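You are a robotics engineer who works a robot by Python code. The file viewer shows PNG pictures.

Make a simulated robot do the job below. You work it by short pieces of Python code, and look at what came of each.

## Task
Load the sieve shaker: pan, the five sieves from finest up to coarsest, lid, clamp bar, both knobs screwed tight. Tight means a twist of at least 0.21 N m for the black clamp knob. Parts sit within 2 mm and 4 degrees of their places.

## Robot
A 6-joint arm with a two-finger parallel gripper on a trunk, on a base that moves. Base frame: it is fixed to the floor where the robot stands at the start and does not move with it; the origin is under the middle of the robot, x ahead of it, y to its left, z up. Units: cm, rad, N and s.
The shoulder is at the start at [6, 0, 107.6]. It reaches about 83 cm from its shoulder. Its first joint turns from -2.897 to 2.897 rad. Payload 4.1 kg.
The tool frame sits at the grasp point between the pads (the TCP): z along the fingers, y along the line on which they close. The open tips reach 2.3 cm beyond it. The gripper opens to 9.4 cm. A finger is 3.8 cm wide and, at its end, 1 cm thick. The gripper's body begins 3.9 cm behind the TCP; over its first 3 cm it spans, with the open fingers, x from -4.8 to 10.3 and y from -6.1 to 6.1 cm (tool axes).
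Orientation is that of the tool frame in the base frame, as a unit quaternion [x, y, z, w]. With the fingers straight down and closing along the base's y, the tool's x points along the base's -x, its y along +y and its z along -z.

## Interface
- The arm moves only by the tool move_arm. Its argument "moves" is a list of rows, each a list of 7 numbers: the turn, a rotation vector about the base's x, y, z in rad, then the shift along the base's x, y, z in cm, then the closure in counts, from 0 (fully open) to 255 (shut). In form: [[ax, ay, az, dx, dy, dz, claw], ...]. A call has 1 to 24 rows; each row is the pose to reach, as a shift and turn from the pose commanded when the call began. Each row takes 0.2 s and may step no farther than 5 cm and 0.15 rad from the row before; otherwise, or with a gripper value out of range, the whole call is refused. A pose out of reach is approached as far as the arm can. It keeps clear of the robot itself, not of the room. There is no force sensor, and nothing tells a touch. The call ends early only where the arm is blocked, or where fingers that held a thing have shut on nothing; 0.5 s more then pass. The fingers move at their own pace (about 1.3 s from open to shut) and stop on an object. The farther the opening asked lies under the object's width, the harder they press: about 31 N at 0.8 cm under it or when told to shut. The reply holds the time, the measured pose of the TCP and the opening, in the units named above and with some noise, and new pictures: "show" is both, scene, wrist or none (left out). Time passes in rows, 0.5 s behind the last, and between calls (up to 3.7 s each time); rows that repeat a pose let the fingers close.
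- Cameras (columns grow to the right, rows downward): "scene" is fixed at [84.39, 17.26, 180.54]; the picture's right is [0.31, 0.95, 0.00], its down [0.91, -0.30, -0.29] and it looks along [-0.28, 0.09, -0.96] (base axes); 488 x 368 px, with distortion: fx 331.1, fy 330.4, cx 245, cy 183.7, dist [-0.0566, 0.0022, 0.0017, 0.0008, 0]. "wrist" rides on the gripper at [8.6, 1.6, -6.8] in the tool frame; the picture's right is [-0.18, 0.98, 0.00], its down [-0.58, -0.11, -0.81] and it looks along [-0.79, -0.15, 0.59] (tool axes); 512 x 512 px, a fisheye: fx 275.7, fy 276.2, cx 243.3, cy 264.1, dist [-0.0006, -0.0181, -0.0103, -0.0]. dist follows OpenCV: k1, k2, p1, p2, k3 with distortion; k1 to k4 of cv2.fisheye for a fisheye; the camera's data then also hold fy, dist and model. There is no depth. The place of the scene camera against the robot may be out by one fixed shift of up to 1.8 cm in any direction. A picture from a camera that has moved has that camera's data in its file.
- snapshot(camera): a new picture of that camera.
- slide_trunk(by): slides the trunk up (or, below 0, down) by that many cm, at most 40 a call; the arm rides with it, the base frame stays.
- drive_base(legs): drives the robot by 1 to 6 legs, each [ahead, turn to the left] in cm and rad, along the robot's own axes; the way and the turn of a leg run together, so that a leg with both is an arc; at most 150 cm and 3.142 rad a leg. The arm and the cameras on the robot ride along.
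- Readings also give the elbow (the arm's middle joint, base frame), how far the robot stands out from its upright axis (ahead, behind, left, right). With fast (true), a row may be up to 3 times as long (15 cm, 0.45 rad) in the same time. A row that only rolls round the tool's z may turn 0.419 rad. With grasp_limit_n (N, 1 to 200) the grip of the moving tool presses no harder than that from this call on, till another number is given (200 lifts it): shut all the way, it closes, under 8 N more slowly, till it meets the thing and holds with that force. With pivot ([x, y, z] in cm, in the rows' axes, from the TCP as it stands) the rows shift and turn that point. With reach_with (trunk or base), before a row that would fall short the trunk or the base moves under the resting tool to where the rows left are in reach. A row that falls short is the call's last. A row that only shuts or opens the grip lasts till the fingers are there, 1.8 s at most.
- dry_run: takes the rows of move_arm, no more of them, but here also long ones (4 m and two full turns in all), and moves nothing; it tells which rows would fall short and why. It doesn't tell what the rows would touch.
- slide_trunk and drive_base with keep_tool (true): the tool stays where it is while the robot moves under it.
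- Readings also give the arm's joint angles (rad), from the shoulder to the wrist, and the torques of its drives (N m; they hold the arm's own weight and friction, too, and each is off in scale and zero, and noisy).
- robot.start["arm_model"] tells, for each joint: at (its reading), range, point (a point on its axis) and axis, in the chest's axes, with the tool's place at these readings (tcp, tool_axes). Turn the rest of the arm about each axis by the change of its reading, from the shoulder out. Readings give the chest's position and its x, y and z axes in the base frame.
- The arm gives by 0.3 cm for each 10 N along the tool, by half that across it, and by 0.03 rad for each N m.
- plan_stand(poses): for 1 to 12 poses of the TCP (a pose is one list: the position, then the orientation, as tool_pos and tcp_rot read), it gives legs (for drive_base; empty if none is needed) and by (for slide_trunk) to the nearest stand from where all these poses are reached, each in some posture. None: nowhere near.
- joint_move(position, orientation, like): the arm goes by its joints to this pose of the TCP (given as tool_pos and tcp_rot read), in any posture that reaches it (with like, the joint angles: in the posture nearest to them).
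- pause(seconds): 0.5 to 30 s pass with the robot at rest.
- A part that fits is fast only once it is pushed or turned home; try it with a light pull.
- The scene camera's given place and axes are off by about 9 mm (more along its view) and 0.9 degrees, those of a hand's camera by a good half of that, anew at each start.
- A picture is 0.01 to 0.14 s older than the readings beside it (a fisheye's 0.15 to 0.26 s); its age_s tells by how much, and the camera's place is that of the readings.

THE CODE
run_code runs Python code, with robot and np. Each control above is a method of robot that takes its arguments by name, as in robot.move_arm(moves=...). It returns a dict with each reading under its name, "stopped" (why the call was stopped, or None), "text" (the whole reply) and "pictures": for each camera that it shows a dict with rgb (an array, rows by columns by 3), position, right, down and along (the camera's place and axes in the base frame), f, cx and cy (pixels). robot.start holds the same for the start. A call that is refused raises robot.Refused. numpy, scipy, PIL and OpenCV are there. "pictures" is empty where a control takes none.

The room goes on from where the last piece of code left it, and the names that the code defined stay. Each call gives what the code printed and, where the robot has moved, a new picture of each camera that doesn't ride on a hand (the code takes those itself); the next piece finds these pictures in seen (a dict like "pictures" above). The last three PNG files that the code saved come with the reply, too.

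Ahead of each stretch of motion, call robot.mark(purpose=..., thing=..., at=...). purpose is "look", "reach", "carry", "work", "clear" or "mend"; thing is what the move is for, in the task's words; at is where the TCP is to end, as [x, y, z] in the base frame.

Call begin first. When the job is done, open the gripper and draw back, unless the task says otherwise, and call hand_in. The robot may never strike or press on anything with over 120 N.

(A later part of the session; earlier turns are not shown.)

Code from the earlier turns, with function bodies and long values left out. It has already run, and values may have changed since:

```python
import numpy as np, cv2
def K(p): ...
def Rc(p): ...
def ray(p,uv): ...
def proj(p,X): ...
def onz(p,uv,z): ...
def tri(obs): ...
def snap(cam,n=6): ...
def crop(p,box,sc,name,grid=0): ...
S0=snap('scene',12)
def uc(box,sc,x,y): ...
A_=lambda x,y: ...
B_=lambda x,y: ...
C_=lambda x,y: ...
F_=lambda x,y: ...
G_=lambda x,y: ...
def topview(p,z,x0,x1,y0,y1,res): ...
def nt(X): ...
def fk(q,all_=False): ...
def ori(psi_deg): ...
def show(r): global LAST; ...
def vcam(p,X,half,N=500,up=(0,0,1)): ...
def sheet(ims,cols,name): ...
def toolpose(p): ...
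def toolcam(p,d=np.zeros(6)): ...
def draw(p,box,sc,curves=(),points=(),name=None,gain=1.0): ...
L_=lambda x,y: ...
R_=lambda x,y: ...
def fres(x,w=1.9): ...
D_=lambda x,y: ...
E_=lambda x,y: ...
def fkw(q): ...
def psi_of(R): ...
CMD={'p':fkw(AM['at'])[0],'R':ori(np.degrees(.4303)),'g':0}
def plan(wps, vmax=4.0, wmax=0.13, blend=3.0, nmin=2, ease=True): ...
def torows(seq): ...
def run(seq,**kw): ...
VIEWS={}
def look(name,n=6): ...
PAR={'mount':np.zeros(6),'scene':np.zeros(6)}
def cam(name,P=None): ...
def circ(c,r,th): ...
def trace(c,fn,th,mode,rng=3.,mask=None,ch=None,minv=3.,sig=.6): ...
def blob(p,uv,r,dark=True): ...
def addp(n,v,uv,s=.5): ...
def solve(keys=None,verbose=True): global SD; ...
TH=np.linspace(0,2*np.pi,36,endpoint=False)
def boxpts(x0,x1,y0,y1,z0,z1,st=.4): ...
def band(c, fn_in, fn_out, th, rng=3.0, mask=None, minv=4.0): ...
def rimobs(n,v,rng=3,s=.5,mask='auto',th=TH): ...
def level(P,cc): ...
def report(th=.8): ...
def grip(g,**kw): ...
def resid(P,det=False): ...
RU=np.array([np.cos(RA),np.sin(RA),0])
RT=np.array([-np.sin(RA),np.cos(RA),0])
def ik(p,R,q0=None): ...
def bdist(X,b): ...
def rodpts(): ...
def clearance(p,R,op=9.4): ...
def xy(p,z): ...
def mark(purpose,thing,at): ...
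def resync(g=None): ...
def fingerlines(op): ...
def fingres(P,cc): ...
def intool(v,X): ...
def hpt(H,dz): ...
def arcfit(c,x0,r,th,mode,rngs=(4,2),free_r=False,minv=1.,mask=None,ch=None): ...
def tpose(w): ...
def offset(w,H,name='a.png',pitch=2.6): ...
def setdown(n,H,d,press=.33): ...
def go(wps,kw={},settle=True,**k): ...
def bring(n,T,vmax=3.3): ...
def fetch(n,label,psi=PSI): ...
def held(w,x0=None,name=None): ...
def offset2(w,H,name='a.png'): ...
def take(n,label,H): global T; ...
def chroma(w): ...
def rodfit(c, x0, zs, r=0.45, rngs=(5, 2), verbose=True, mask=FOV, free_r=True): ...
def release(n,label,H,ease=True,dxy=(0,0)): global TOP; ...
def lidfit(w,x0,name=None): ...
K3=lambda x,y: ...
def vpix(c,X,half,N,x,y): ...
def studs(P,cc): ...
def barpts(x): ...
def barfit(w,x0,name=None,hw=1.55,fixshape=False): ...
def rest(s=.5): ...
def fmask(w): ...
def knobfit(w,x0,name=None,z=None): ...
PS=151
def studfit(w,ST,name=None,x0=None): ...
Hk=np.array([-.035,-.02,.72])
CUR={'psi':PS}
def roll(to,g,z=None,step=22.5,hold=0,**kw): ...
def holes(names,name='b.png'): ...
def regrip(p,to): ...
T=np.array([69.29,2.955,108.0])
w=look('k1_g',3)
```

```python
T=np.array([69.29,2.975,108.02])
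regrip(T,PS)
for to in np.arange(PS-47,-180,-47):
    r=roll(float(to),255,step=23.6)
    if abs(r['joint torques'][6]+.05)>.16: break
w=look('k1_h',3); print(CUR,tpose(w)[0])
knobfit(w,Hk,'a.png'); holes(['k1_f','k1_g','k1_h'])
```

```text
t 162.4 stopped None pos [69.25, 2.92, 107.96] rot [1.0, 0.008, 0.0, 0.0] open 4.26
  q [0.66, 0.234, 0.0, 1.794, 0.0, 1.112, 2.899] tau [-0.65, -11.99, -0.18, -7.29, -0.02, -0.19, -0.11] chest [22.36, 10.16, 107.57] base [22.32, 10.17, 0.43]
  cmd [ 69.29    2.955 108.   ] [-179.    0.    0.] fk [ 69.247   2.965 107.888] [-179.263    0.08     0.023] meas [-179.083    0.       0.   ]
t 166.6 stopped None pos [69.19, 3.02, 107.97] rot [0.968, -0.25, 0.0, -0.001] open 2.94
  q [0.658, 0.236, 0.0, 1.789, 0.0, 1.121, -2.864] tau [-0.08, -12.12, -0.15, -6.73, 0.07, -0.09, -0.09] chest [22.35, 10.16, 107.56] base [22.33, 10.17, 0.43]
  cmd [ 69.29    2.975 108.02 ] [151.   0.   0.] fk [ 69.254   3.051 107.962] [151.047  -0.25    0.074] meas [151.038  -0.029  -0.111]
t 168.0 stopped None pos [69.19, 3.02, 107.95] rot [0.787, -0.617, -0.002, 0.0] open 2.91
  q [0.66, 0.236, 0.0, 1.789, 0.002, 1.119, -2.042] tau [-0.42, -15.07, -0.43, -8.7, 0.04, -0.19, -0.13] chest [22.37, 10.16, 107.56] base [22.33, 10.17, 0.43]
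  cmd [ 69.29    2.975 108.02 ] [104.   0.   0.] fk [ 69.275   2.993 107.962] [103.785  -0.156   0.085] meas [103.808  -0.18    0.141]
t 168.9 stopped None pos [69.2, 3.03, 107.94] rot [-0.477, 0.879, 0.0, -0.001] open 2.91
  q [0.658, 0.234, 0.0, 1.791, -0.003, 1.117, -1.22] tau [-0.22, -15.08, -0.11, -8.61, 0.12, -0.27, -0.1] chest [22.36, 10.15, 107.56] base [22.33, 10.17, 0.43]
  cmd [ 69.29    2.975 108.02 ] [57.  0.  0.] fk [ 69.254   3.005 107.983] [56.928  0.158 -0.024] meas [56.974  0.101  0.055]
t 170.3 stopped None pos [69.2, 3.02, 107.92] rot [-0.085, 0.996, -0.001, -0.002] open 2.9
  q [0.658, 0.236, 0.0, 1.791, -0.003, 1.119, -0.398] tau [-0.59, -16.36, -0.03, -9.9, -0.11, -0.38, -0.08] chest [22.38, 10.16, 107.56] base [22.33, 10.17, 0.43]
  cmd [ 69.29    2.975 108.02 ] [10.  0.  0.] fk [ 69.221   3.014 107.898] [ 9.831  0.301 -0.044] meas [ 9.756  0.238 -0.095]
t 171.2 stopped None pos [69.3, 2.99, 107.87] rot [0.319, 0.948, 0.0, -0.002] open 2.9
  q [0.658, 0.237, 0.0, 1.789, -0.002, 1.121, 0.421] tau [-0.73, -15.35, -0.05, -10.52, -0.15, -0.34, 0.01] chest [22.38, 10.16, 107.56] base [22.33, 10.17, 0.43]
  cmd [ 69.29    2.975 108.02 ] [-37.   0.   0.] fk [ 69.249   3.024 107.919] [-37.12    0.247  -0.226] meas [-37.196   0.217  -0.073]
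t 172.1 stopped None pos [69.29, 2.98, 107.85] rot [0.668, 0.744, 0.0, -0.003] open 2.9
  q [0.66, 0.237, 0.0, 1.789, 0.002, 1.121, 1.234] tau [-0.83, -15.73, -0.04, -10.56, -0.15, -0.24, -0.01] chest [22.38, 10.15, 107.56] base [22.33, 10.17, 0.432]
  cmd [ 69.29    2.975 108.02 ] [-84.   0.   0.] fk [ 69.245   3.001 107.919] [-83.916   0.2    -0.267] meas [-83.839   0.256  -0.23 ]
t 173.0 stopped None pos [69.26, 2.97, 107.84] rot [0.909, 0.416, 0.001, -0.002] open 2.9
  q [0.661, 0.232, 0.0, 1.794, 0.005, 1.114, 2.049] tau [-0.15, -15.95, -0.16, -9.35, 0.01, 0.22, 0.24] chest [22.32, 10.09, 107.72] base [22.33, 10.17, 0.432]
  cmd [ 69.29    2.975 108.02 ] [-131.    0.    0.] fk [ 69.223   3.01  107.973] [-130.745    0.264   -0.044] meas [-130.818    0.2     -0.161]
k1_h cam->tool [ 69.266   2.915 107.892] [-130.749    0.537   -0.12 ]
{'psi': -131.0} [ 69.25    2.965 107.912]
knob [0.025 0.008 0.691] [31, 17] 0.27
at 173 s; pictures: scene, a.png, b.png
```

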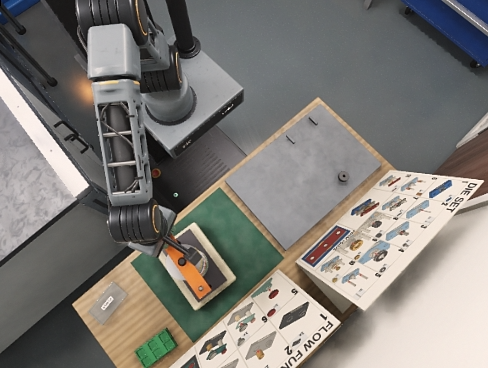

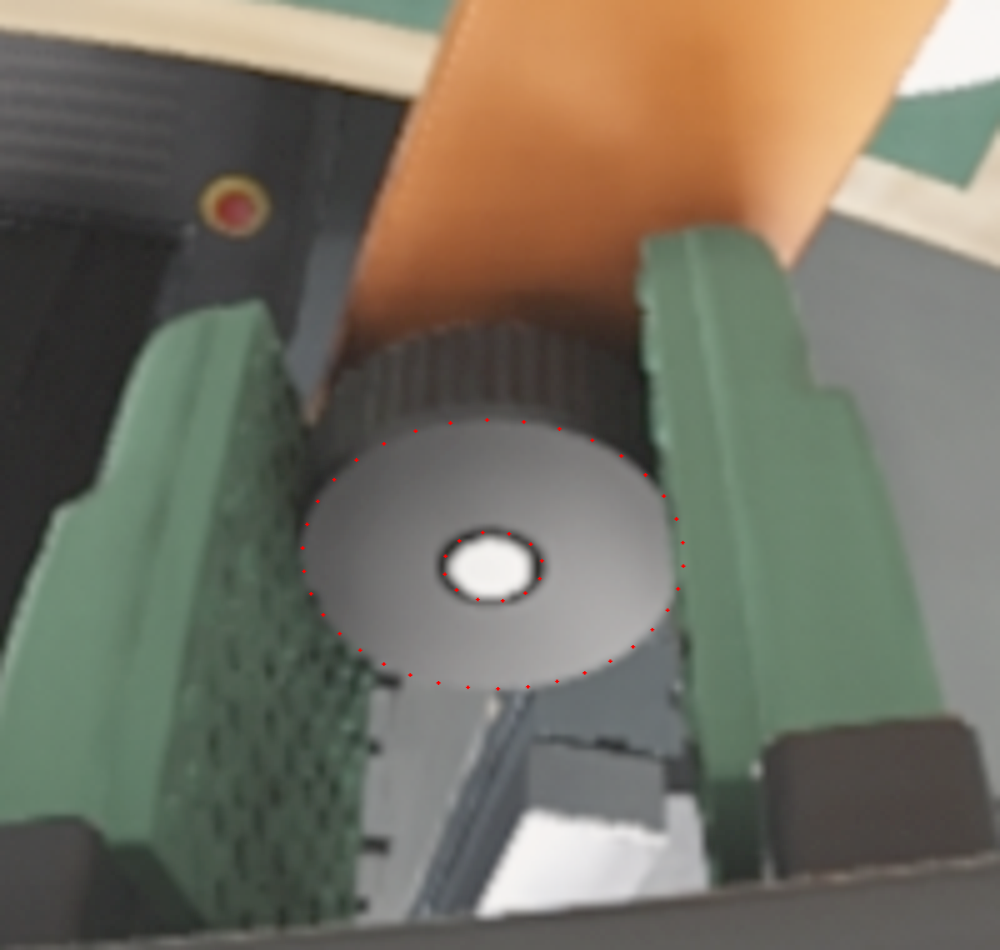

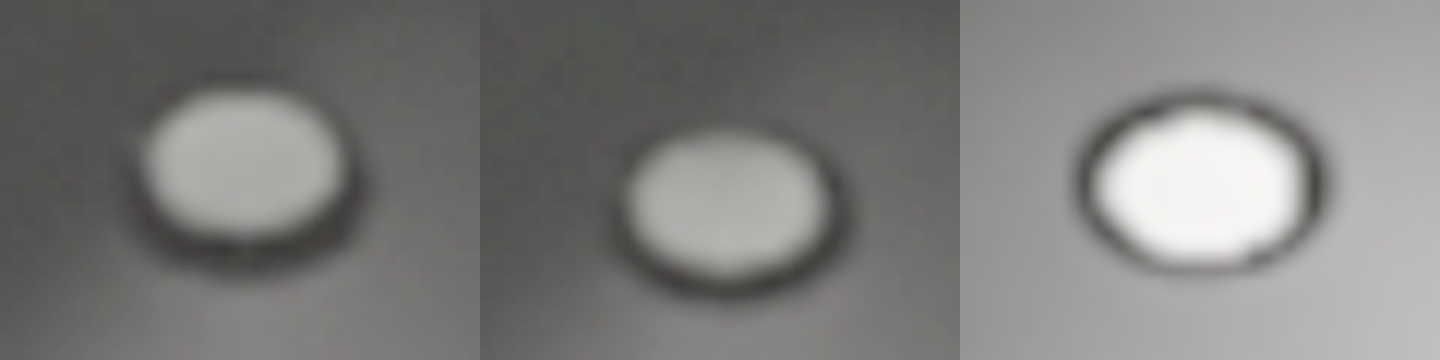

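```python
r=roll(CUR['psi']-7,255,z=107.92,hold=1)
w=look('k1_i',3); print(CUR,tpose(w)[0])
sheet([draw(VIEWS[n],(190,165,290,255),8,gain=2.4) for n in ['k1_h','k1_i']],2,'a.png')
```

```text
t 173.5 stopped None pos [69.26, 2.97, 107.84] rot [0.932, 0.362, 0.002, -0.001] open 2.9
  q [0.661, 0.234, 0.0, 1.794, 0.005, 1.114, 2.168] tau [-0.03, -15.07, -0.01, -9.12, 0.15, -0.31, 0.25] chest [22.28, 10.1, 107.73] base [22.33, 10.17, 0.43]
  cmd [ 69.29    2.975 107.92 ] [-138.    0.    0.] fk [ 69.223   3.01  107.888] [-137.564    0.192   -0.169] meas [-137.547    0.255   -0.024]
k1_i cam->tool [ 69.318   2.827 107.93 ] [-137.597    0.273   -0.04 ]
{'psi': -138.0} [ 69.267   2.936 107.896]
at 173 s; pictures: scene, a.png
```

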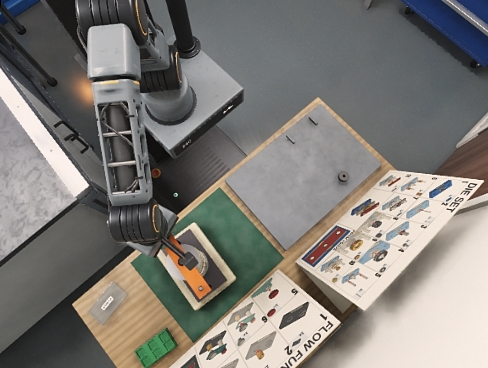

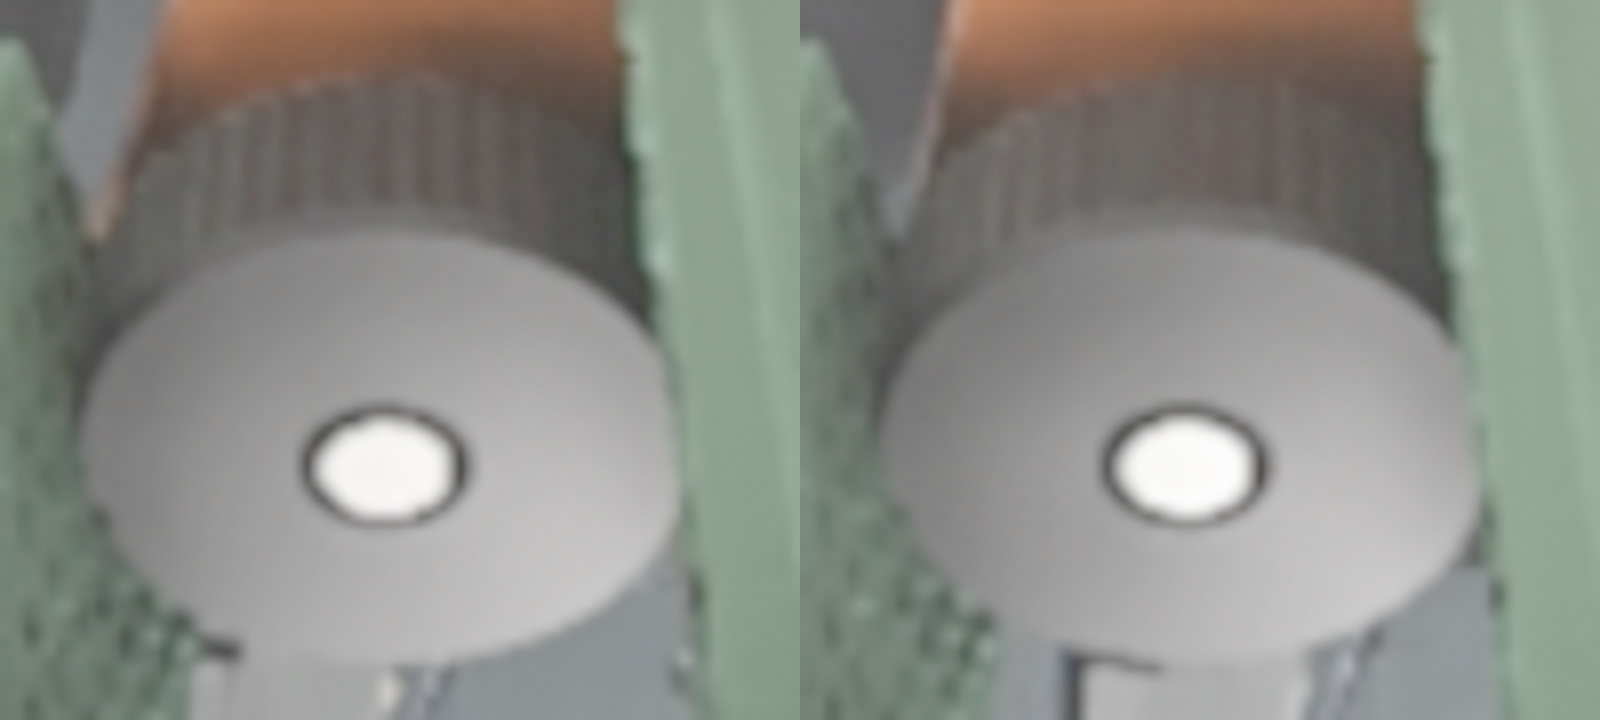

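```python
r=roll(CUR['psi']-15,255,step=7.6,hold=1)
w=look('k1_j',3); print(CUR,tpose(w)[0])
sheet([draw(VIEWS[n],(190,165,290,255),8,gain=2.4) for n in ['k1_i','k1_j']],2,'a.png')
S8=snap('scene'); sheet([draw(S,(140,205,260,325),7) for S in (S0,S8)],2,'b.png')
```

```text
t 174.3 stopped None pos [69.28, 2.99, 107.86] rot [0.971, 0.24, 0.001, -0.001] open 2.93
  q [0.661, 0.234, 0.0, 1.792, 0.005, 1.114, 2.424] tau [-0.07, -14.04, -0.01, -8.67, 0.15, -0.26, 0.47] chest [22.28, 10.1, 107.72] base [22.33, 10.17, 0.43]
  cmd [ 69.29    2.975 107.92 ] [-153.    0.    0.] fk [ 69.28    2.996 107.952] [-152.231    0.23    -0.137] meas [-152.233    0.139   -0.084]
k1_j cam->tool [ 69.272   2.931 107.977] [-152.254    0.391   -0.225]
{'psi': -153.0} [ 69.277   2.973 107.94 ]
at 174 s; pictures: scene, a.png, b.png
```

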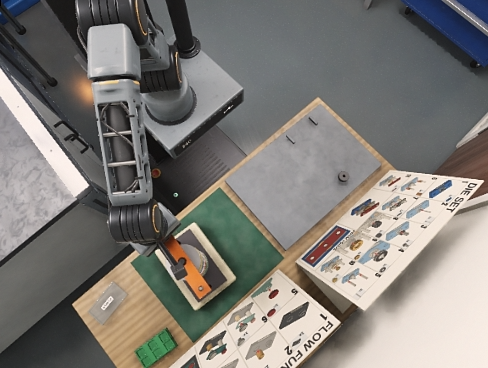

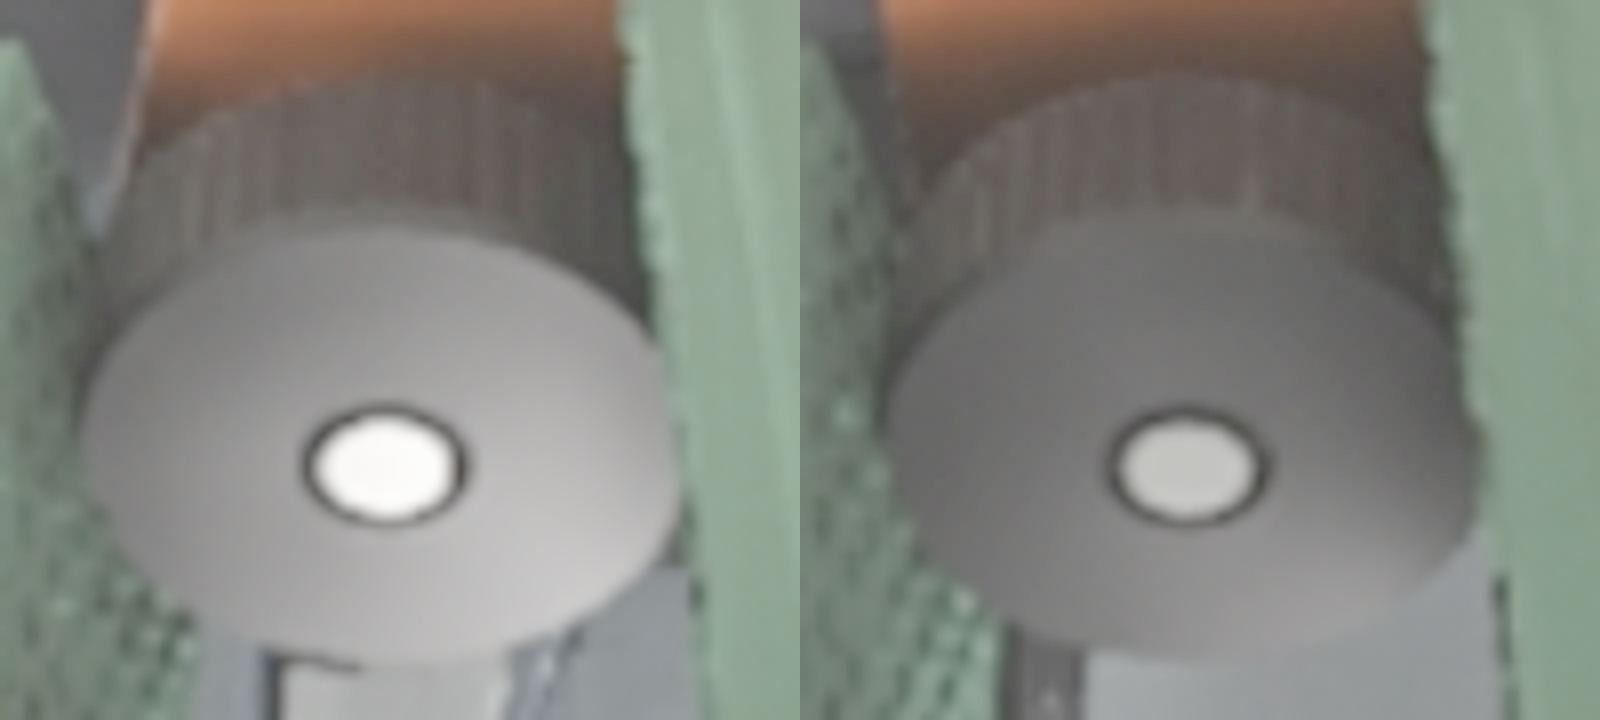

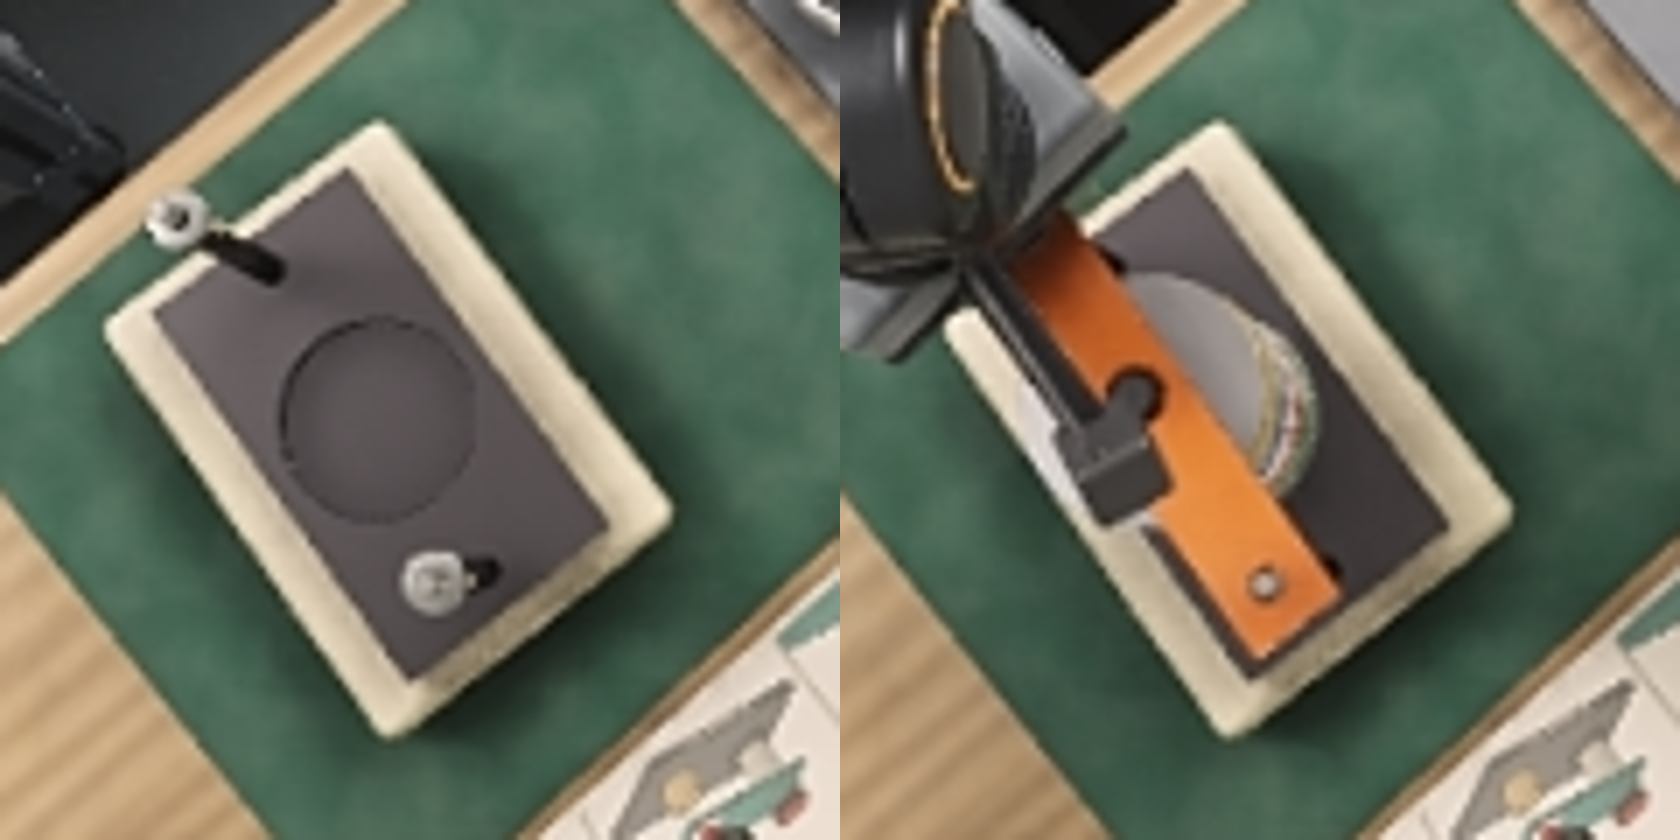

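```python
print(onz(cam('pre_yellow'),G_(316,575),85.27),PAR['p_knob2'])
mark('clear','first clamp knob',xy(CMD['p'],112))
run([(CMD['p'].copy(),CMD['R'],115)])
w=look('k1_rel',3)
c=np.array([65.5,55.33,85.97]); PK=5
mark('reach','second clamp knob',c)
wps=[(xy(CMD['p'],112),ori(-146),115),(xy(c,92),ori(PK-8),115),(c,ori(PK),115)]
print(len(plan(wps,vmax=3.5,wmax=.147,blend=1.8)))
go(wps,vmax=3.5,wmax=.147,blend=1.8)
w=look('pre_k2'); Hk=knobfit(w,[0,0,.7],'a.png'); tp,tR=tpose(w); print(tp,tp+tR.apply(Hk))
draw(VIEWS['k1_rel'],(140,110,340,300),4,name='b.png',gain=1.6);
```

```text
[[65.637 55.226 85.27 ]] [65.662 55.431 85.173]
t 176.0 stopped None pos [69.27, 2.97, 107.86] rot [0.972, 0.235, 0.001, -0.003] open 5.15
  q [0.661, 0.234, 0.0, 1.794, 0.005, 1.112, 2.435] tau [-0.12, -11.78, -0.04, -7.08, 0.03, -0.15, -0.04] chest [22.26, 10.04, 107.61] base [22.33, 10.17, 0.43]
  cmd [ 69.29    2.975 107.92 ] [-153.    0.    0.] fk [ 69.257   3.001 107.888] [-152.862    0.228   -0.14 ] meas [-152.817    0.192   -0.307]
k1_rel cam->tool [ 69.234   2.843 107.942] [-152.891    0.343   -0.14 ]
22
t 180.8 stopped None pos [65.32, 55.46, 85.83] rot [-0.046, 0.999, -0.001, 0.0] open 5.15
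  q [-0.419, 0.998, 0.0, 1.236, 0.002, 0.911, 0.757] tau [0.01, -19.81, -0.07, -5.58, 0.02, -0.11, -0.07] chest [22.26, 10.04, 107.61] base [22.33, 10.17, 0.43]
  cmd [65.5  55.33 85.97] [5. 0. 0.] fk [65.332 55.424 85.973] [ 5.217  0.209 -0.075] meas [ 5.273  0.005 -0.114]
pre_k2 cam->tool [65.594 55.393 85.916] [ 5.167  0.29  -0.015]
knob [-0.141 -0.156  0.641] [28, 36] 0.62
[65.415 55.426 85.916] [65.568 55.282 85.275]
at 181 s; pictures: scene, a.png, b.png
```

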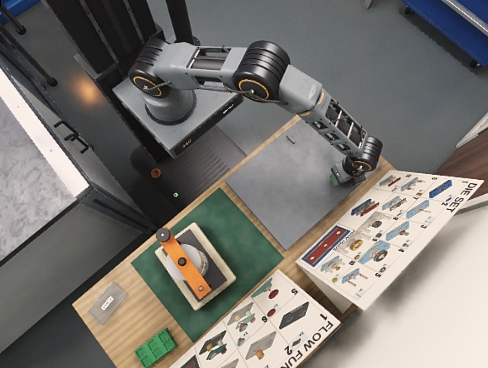

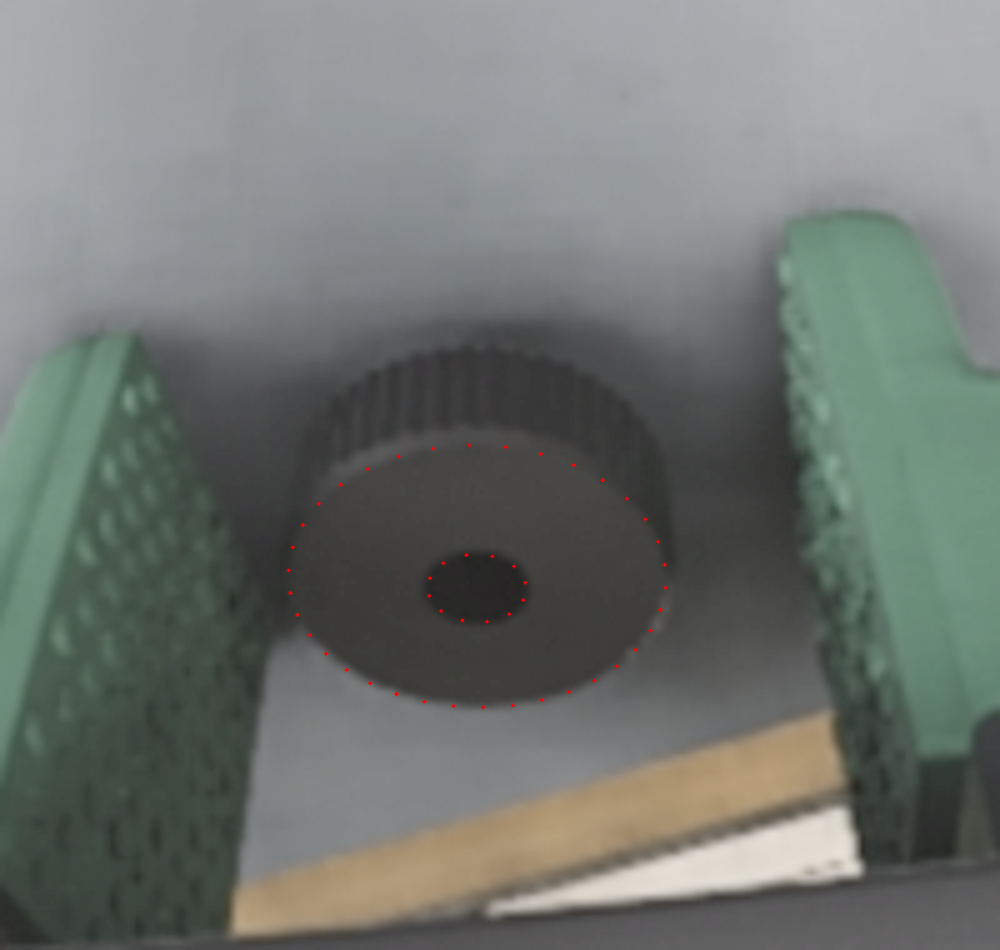

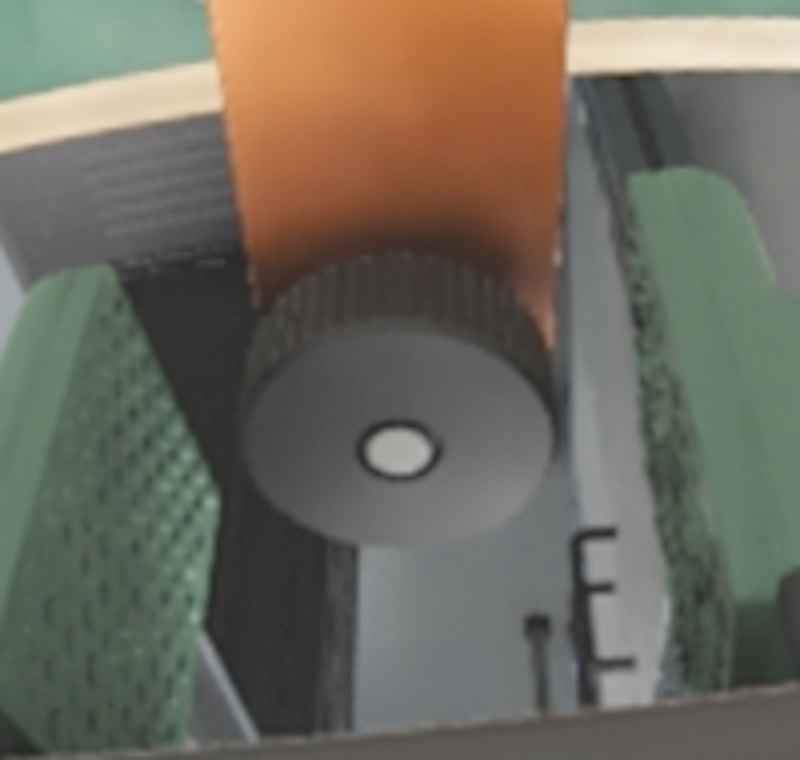

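```python
grip(255,grasp_limit_n=18); w=look('g_k2'); Hk=knobfit(w,[Hk[0],0,Hk[2]])
assert 2.8<LAST['opening']<3.3
ST2=np.array([82.98,7.54,107.08]); PS2=158
T=ST2-ori(PS2).apply([Hk[0]+.07,0,0]); print(T); mark('carry','second clamp knob',xy(T,108.3))
wps=[(xy(CMD['p'],91),ori(PK+6),255),(xy(T+10*RT-3*RU,112),ori(PS2-16),255),(xy(T,113),ori(PS2),255)]
s=plan(wps,vmax=3.6,wmax=.147,blend=1.8); print(len(s),ik(wps[-1][0],wps[-1][1],[.6,.3,0,1.6,0,1.2,-2.8]))
run(s+[s[-1]]*3)
w=look('over_k2'); Hk=knobfit(w,Hk); c=cam('over_k2')
draw(c,(0,0,512,330),3,[(proj(c,circ(ST2,.3,TH[::3])),(255,0,0))],name='b.png',gain=1.2)
c,st,b=studfit(w,ST2,'a.png')
for z in (.6,.68,.75): print(onz(c,blob(w,proj(c,Hk)[0],15),z))
```

```text
t 182.1 stopped None pos [65.32, 55.5, 85.82] rot [-0.046, 0.999, 0.0, 0.0] open 2.91
  q [-0.419, 0.998, 0.0, 1.236, 0.0, 0.909, 0.757] tau [-0.3, -19.07, -0.13, -6.25, -0.03, -0.05, -0.05] chest [22.27, 10.05, 107.6] base [22.33, 10.17, 0.43]
  cmd [65.5  55.33 85.97] [5. 0. 0.] fk [65.376 55.432 85.973] [ 5.287  0.064 -0.062] meas [5.273 0.    0.   ]
g_k2 cam->tool [65.59  55.438 85.914] [5.173 0.231 0.021]
knob [0.115 0.045 0.433] [19, 36] 0.31
[ 82.809   7.609 107.08 ]
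22 (array([ 0.522,  0.634,  0.   ,  1.044,  0.   ,  1.464, -2.849]), np.float64(4.263256414560601e-14))
t 187.0 stopped None pos [82.73, 7.54, 112.91] rot [0.982, -0.191, 0.001, -0.002] open 2.91
  q [0.525, 0.632, 0.0, 1.047, 0.003, 1.463, -2.852] tau [-0.61, -17.88, -0.1, -7.0, -0.09, -0.22, -0.03] chest [22.27, 10.04, 107.6] base [22.33, 10.17, 0.43]
  cmd [ 82.809   7.609 113.   ] [158.   0.   0.] fk [ 82.747   7.496 112.993] [157.96   -0.078  -0.15 ] meas [157.987   0.069  -0.247]
t 187.3 stopped None pos [82.73, 7.56, 112.91] rot [0.982, -0.191, 0.001, -0.002] open 2.91
  q [0.524, 0.632, 0.0, 1.047, 0.003, 1.461, -2.852] tau [-0.6, -18.31, -0.39, -6.93, -0.06, -0.14, 0.0] chest [22.27, 10.04, 107.6] base [22.33, 10.17, 0.43]
  cmd [ 82.809   7.609 113.   ] [158.   0.   0.] fk [ 82.788   7.547 112.993] [158.017   0.032  -0.183] meas [157.987   0.069  -0.247]
over_k2 cam->tool [ 82.655   7.471 112.841] [158.073   0.019  -0.161]
knob [-0.061  0.016  0.558] [26, 36] 0.4
map [ 0.228 -0.089  5.845]
(np.int64(206), np.int64(116), np.int64(266), np.int64(176))
[[-0.005  0.021  0.6  ]]
[[-0.086  0.004  0.68 ]]
[[-0.157 -0.012  0.75 ]]
at 187 s; pictures: scene, b.png, a.png
```

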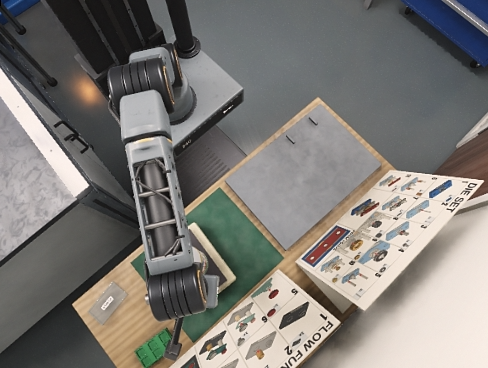

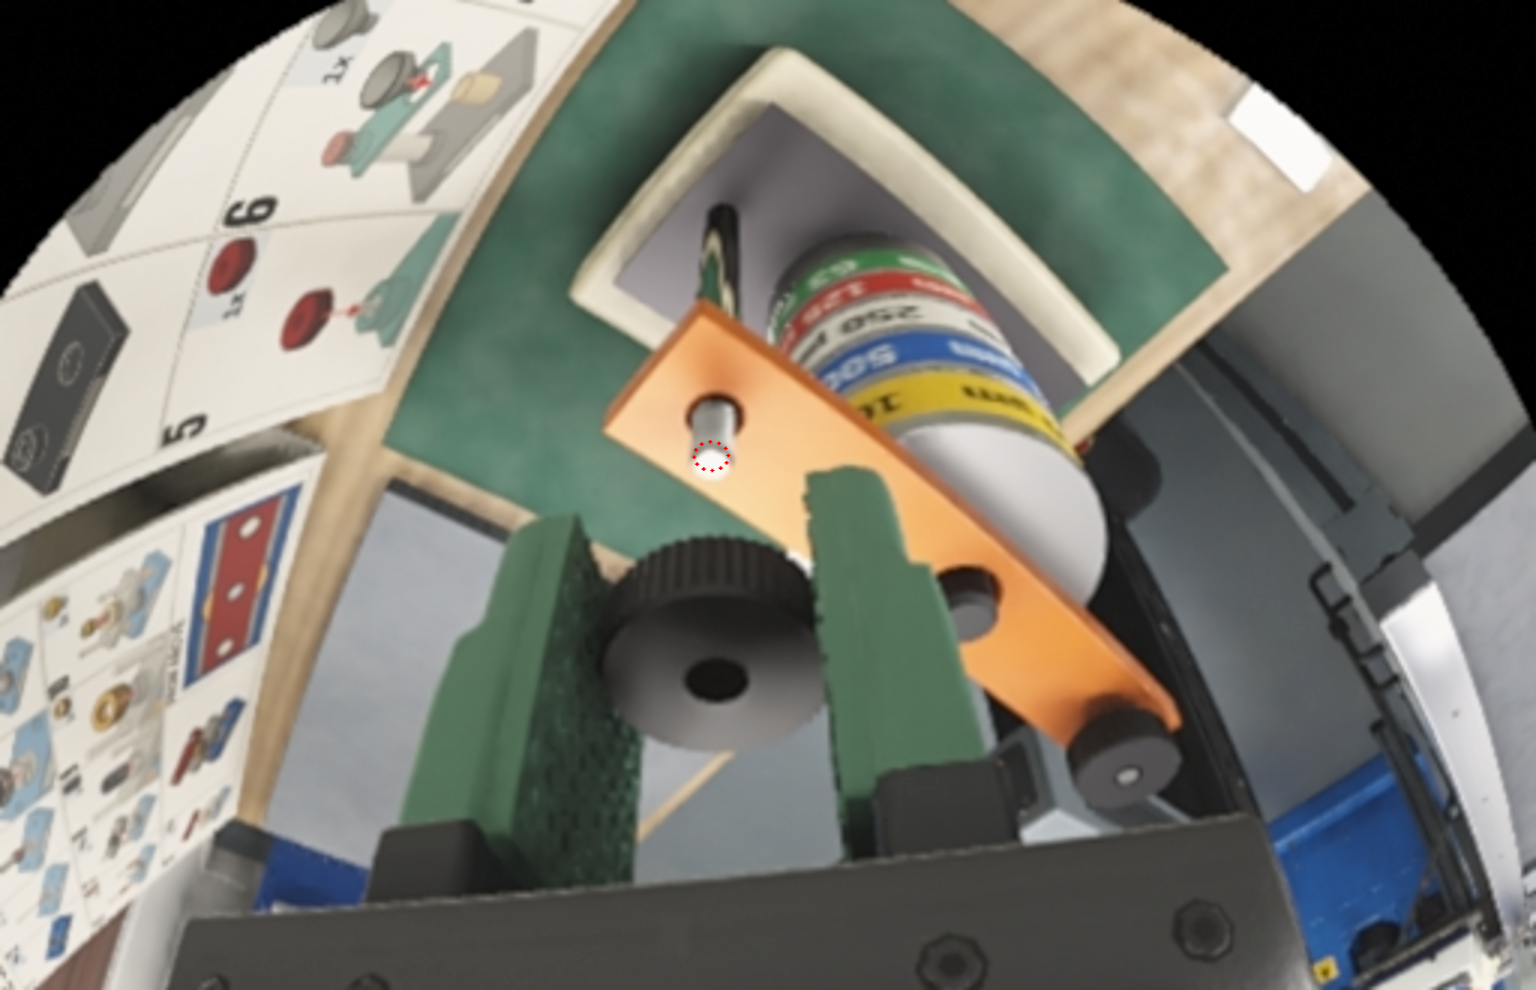

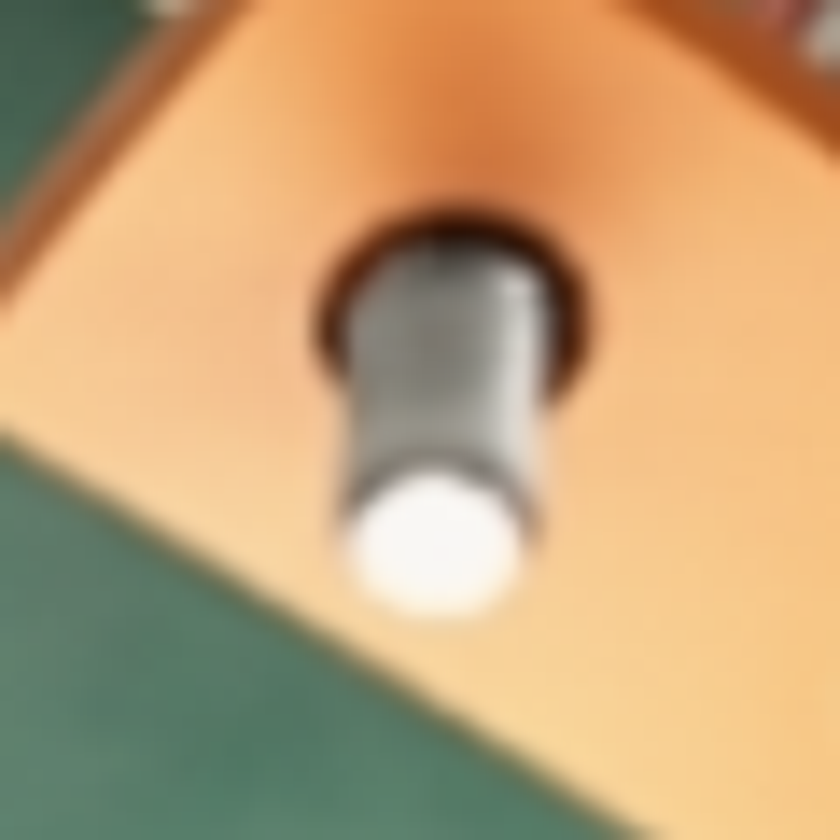

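```python
tp,tR=tpose(w); Hk=np.array([-.07,-.01,.66])
s1=onz(c,uc(b,14,436,545),st[2])[0]; s2=onz(c,uc(b,14,453,324),tp[2]-105.4)[0]; print(s1,s2)
sh=tR.apply(xy((s1+s2)/2-Hk,0)); print(tp+sh,CMD['p']+sh)
T=(2*(tp+sh)+(CMD['p']+sh))/3; print(T)
assert np.linalg.norm((T-ST2)[:2])<.2
r=go([(xy(T,110.5),ori(PS2),255),(xy(T,109.1),ori(PS2),255)],vmax=.7,blend=.3,settle=False)
w=look('on_k2',2); zz=tpose(w)[0][2]; print(tpose(w)[0])
if zz-109.1<.12 and r['joint torques'][1]<-16:
    go([(xy(T,108.17),ori(PS2),255)],vmax=.4)
    w=look('on_k2',3); print(tpose(w)[0])
knobfit(w,Hk,'a.png');
```

```text
[ 0.05  -0.122  5.845] [ 0.118 -0.064  7.525]
[ 82.898   7.545 112.925] [ 82.982   7.629 113.   ]
[ 82.926   7.573 112.95 ]
t 189.3 stopped None pos [82.95, 7.6, 108.97] rot [0.982, -0.191, 0.001, -0.002] open 2.91
  q [0.524, 0.648, 0.0, 1.138, 0.003, 1.356, -2.85] tau [-0.38, -17.39, -0.13, -7.49, -0.03, -0.02, -0.05] chest [22.28, 10.04, 107.6] base [22.33, 10.17, 0.43]
  cmd [ 82.926   7.573 109.1  ] [158.   0.   0.] fk [ 82.919   7.534 109.03 ] [157.885  -0.077  -0.148] meas [157.987   0.069  -0.247]
on_k2 cam->tool [ 82.871   7.594 109.08 ] [158.019   0.131  -0.35 ]
[ 82.913   7.576 109.036]
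t 190.5 stopped None pos [83.04, 7.63, 108.4] rot [0.982, -0.191, 0.002, -0.001] open 2.91
  q [0.522, 0.651, 0.0, 1.155, 0.003, 1.333, -2.85] tau [-0.45, -16.86, 0.06, -5.49, 0.02, 0.27, -0.09] chest [22.28, 10.04, 107.61] base [22.33, 10.17, 0.43]
  cmd [ 82.926   7.573 108.17 ] [158.   0.   0.] fk [ 82.97    7.641 108.291] [157.996   0.088  -0.196] meas [157.986   0.203  -0.156]
on_k2 cam->tool [ 82.941   7.549 108.359] [157.96    0.242  -0.186]
[ 82.984   7.606 108.36 ]
knob [-0.082 -0.     0.593] [26, 33] 0.42
at 191 s; pictures: scene, a.png
```

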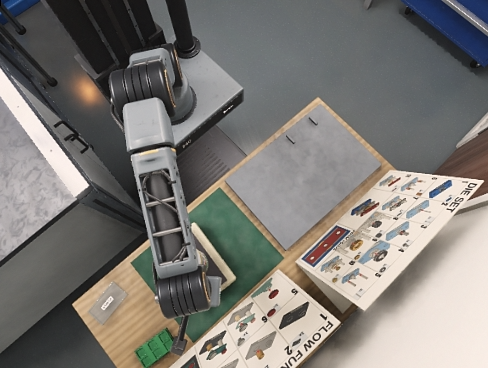

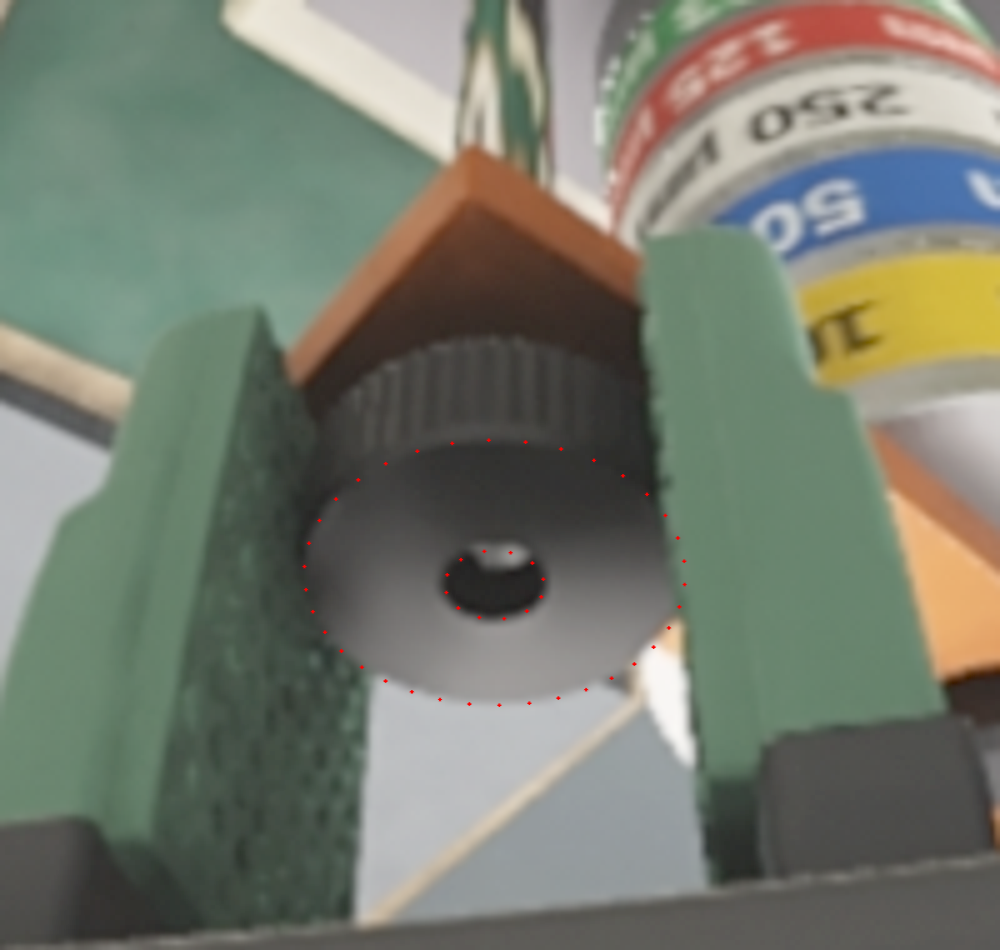

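```python
CUR['psi']=PS2; T=np.array([82.97,7.59,108.2]); mark('work','second clamp knob',xy(T,107.9))
def stroke(p,to):
    a0=CUR['psi']-8; n=int(np.ceil((a0-to)/23))
    r=run([(p,ori(a),255) for a in np.linspace(a0,to,n+1)]); CUR['psi']=to; return r
stroke(xy(T,108.17),PS2-315)
w=look('k2_a',3); print(tpose(w)[0]); knobfit(w,Hk); holes(['on_k2','k2_a','k1_b'])
```

```text
t 194.0 stopped None pos [83.0, 7.67, 108.16] rot [0.98, 0.2, 0.0, -0.002] open 2.91
  q [0.522, 0.653, 0.0, 1.154, 0.003, 1.333, 2.646] tau [-0.51, -17.11, 0.1, -6.7, -0.02, -0.07, -0.02] chest [22.27, 10.04, 107.6] base [22.33, 10.17, 0.43]
  cmd [ 82.97   7.59 108.17] [-157.    0.    0.] fk [ 82.995   7.639 108.214] [-156.901    0.151   -0.104] meas [-156.931    0.046   -0.225]
k2_a cam->tool [ 82.961   7.421 108.205] [-156.895    0.304   -0.046]
[ 82.985   7.577 108.203]
knob [-0.108 -0.003  0.631] [27, 36] 0.62
at 194 s; pictures: scene, b.png
```

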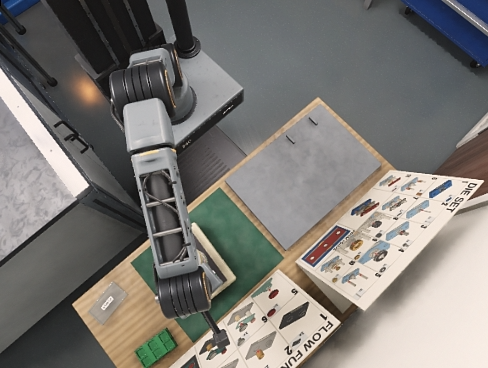

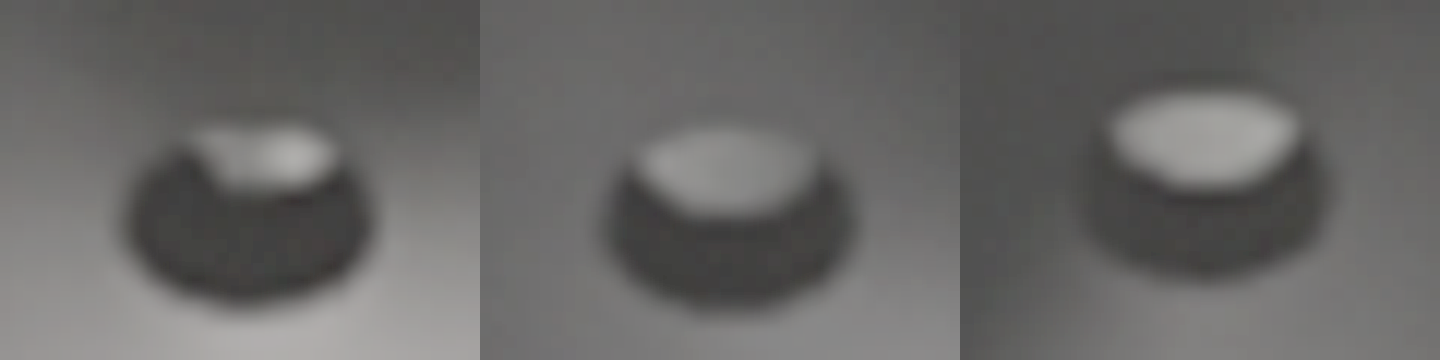

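```python
for i,(z0,z1) in enumerate([(108.2,108.12),(108.1,108.02),(108.02,107.94)]):
    regrip(xy(T,z0),PS2); r=stroke(xy(T,z1),PS2-315); look('k2_%d'%i,3)
    if abs(r['joint torques'][6]+.05)>.16: break
holes([n for n in ['k2_0','k2_1','k2_2'] if n in VIEWS])
```

```text
t 194.7 stopped None pos [82.99, 7.67, 108.15] rot [0.98, 0.2, 0.0, -0.002] open 4.32
  q [0.522, 0.654, 0.0, 1.154, 0.003, 1.333, 2.646] tau [-0.47, -17.53, -0.16, -7.07, 0.03, -0.16, -0.09] chest [22.27, 10.04, 107.6] base [22.33, 10.17, 0.43]
  cmd [ 82.97   7.59 108.17] [-157.    0.    0.] fk [ 82.996   7.639 108.159] [-156.902    0.1     -0.131] meas [-156.931    0.046   -0.225]
t 199.0 stopped None pos [82.75, 7.52, 108.25] rot [0.982, -0.19, -0.001, 0.0] open 2.91
  q [0.52, 0.653, 0.0, 1.154, -0.002, 1.337, -2.85] tau [-0.41, -17.41, -0.01, -7.15, -0.06, -0.11, -0.01] chest [22.27, 10.04, 107.61] base [22.33, 10.17, 0.43]
  cmd [ 82.97   7.59 108.2 ] [158.   0.   0.] fk [ 82.925   7.67  108.214] [158.178  -0.107   0.153] meas [158.099  -0.112   0.022]
t 202.5 stopped None pos [82.92, 7.58, 108.12] rot [0.98, 0.199, 0.001, 0.0] open 2.89
  q [0.52, 0.653, 0.0, 1.157, -0.003, 1.332, 2.653] tau [-1.59, -17.82, -0.02, -6.61, 0.33, -0.34, -0.05] chest [22.26, 10.02, 107.6] base [22.33, 10.17, 0.43]
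  cmd [ 82.97   7.59 108.12] [-157.    0.    0.] fk [ 82.947   7.651 108.113] [-157.107   -0.108    0.136] meas [-157.043    0.112    0.023]
k2_0 cam->tool [ 82.812   7.567 108.152] [-157.016    0.044    0.045]
t 203.2 stopped None pos [82.92, 7.62, 108.11] rot [0.98, 0.199, 0.001, 0.0] open 4.19
  q [0.52, 0.651, 0.0, 1.159, -0.002, 1.332, 2.653] tau [-0.4, -17.56, -0.21, -7.13, -0.03, -0.1, -0.09] chest [22.27, 10.04, 107.6] base [22.33, 10.17, 0.432]
  cmd [ 82.97   7.59 108.12] [-157.    0.    0.] fk [ 82.904   7.672 108.157] [-157.12    -0.082    0.087] meas [-157.043    0.112    0.023]
t 207.5 stopped None pos [82.93, 7.59, 108.14] rot [0.982, -0.189, -0.002, 0.001] open 2.9
  q [0.52, 0.654, 0.0, 1.154, -0.002, 1.337, -2.852] tau [-0.37, -17.75, 0.06, -7.13, -0.03, -0.15, -0.03] chest [22.27, 10.04, 107.6] base [22.33, 10.17, 0.43]
  cmd [ 82.97   7.59 108.1 ] [158.   0.   0.] fk [ 82.926   7.67  108.159] [158.292  -0.162   0.169] meas [158.211  -0.203   0.156]
t 211.1 stopped None pos [82.83, 7.68, 107.95] rot [0.98, 0.198, -0.001, 0.0] open 2.94
  q [0.522, 0.653, 0.0, 1.161, 0.0, 1.33, 2.651] tau [-0.26, -16.61, -0.08, -5.83, 0.0, -0.22, -0.01] chest [22.26, 10.04, 107.61] base [22.33, 10.17, 0.43]
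  cmd [ 82.97   7.59 108.02] [-157.    0.    0.] fk [ 82.889   7.597 107.979] [-157.147   -0.131   -0.065] meas [-157.155   -0.112   -0.023]
k2_1 cam->tool [ 82.897   7.512 108.072] [-157.059    0.117   -0.003]
t 211.8 stopped None pos [82.79, 7.58, 107.9] rot [0.98, 0.198, -0.001, 0.0] open 4.29
  q [0.522, 0.653, 0.0, 1.162, 0.0, 1.326, 2.653] tau [-0.54, -18.24, -0.12, -7.22, 0.0, -0.18, -0.09] chest [22.27, 10.04, 107.6] base [22.33, 10.17, 0.43]
  cmd [ 82.97   7.59 108.02] [-157.    0.    0.] fk [ 82.937   7.592 107.945] [-157.262    0.021    0.016] meas [-157.155   -0.112   -0.023]
t 216.2 stopped None pos [82.86, 7.66, 107.93] rot [0.982, -0.19, 0.001, -0.001] open 2.91
  q [0.52, 0.651, 0.0, 1.162, -0.002, 1.326, -2.85] tau [-0.5, -17.99, -0.37, -7.03, -0.01, -0.19, -0.07] chest [22.27, 10.04, 107.61] base [22.33, 10.17, 0.43]
  cmd [ 82.97   7.59 108.02] [158.   0.   0.] fk [ 82.942   7.668 108.056] [158.179   0.168   0.07 ] meas [158.099   0.091  -0.134]
t 220.1 stopped None pos [82.95, 7.57, 107.82] rot [0.98, 0.201, 0.001, -0.001] open 2.89
  q [0.522, 0.651, 0.0, 1.166, 0.003, 1.323, 2.646] tau [-0.37, -20.66, -0.02, -8.92, 0.0, -0.43, -0.13] chest [22.29, 10.04, 107.6] base [22.33, 10.17, 0.43]
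  cmd [ 82.97   7.59 107.94] [-157.    0.    0.] fk [ 82.905   7.647 107.922] [-156.903    0.15    -0.104] meas [-156.819    0.135   -0.089]
k2_2 cam->tool [ 82.828   7.434 107.976] [-156.816    0.122   -0.168]
at 220 s; pictures: scene, b.png
```

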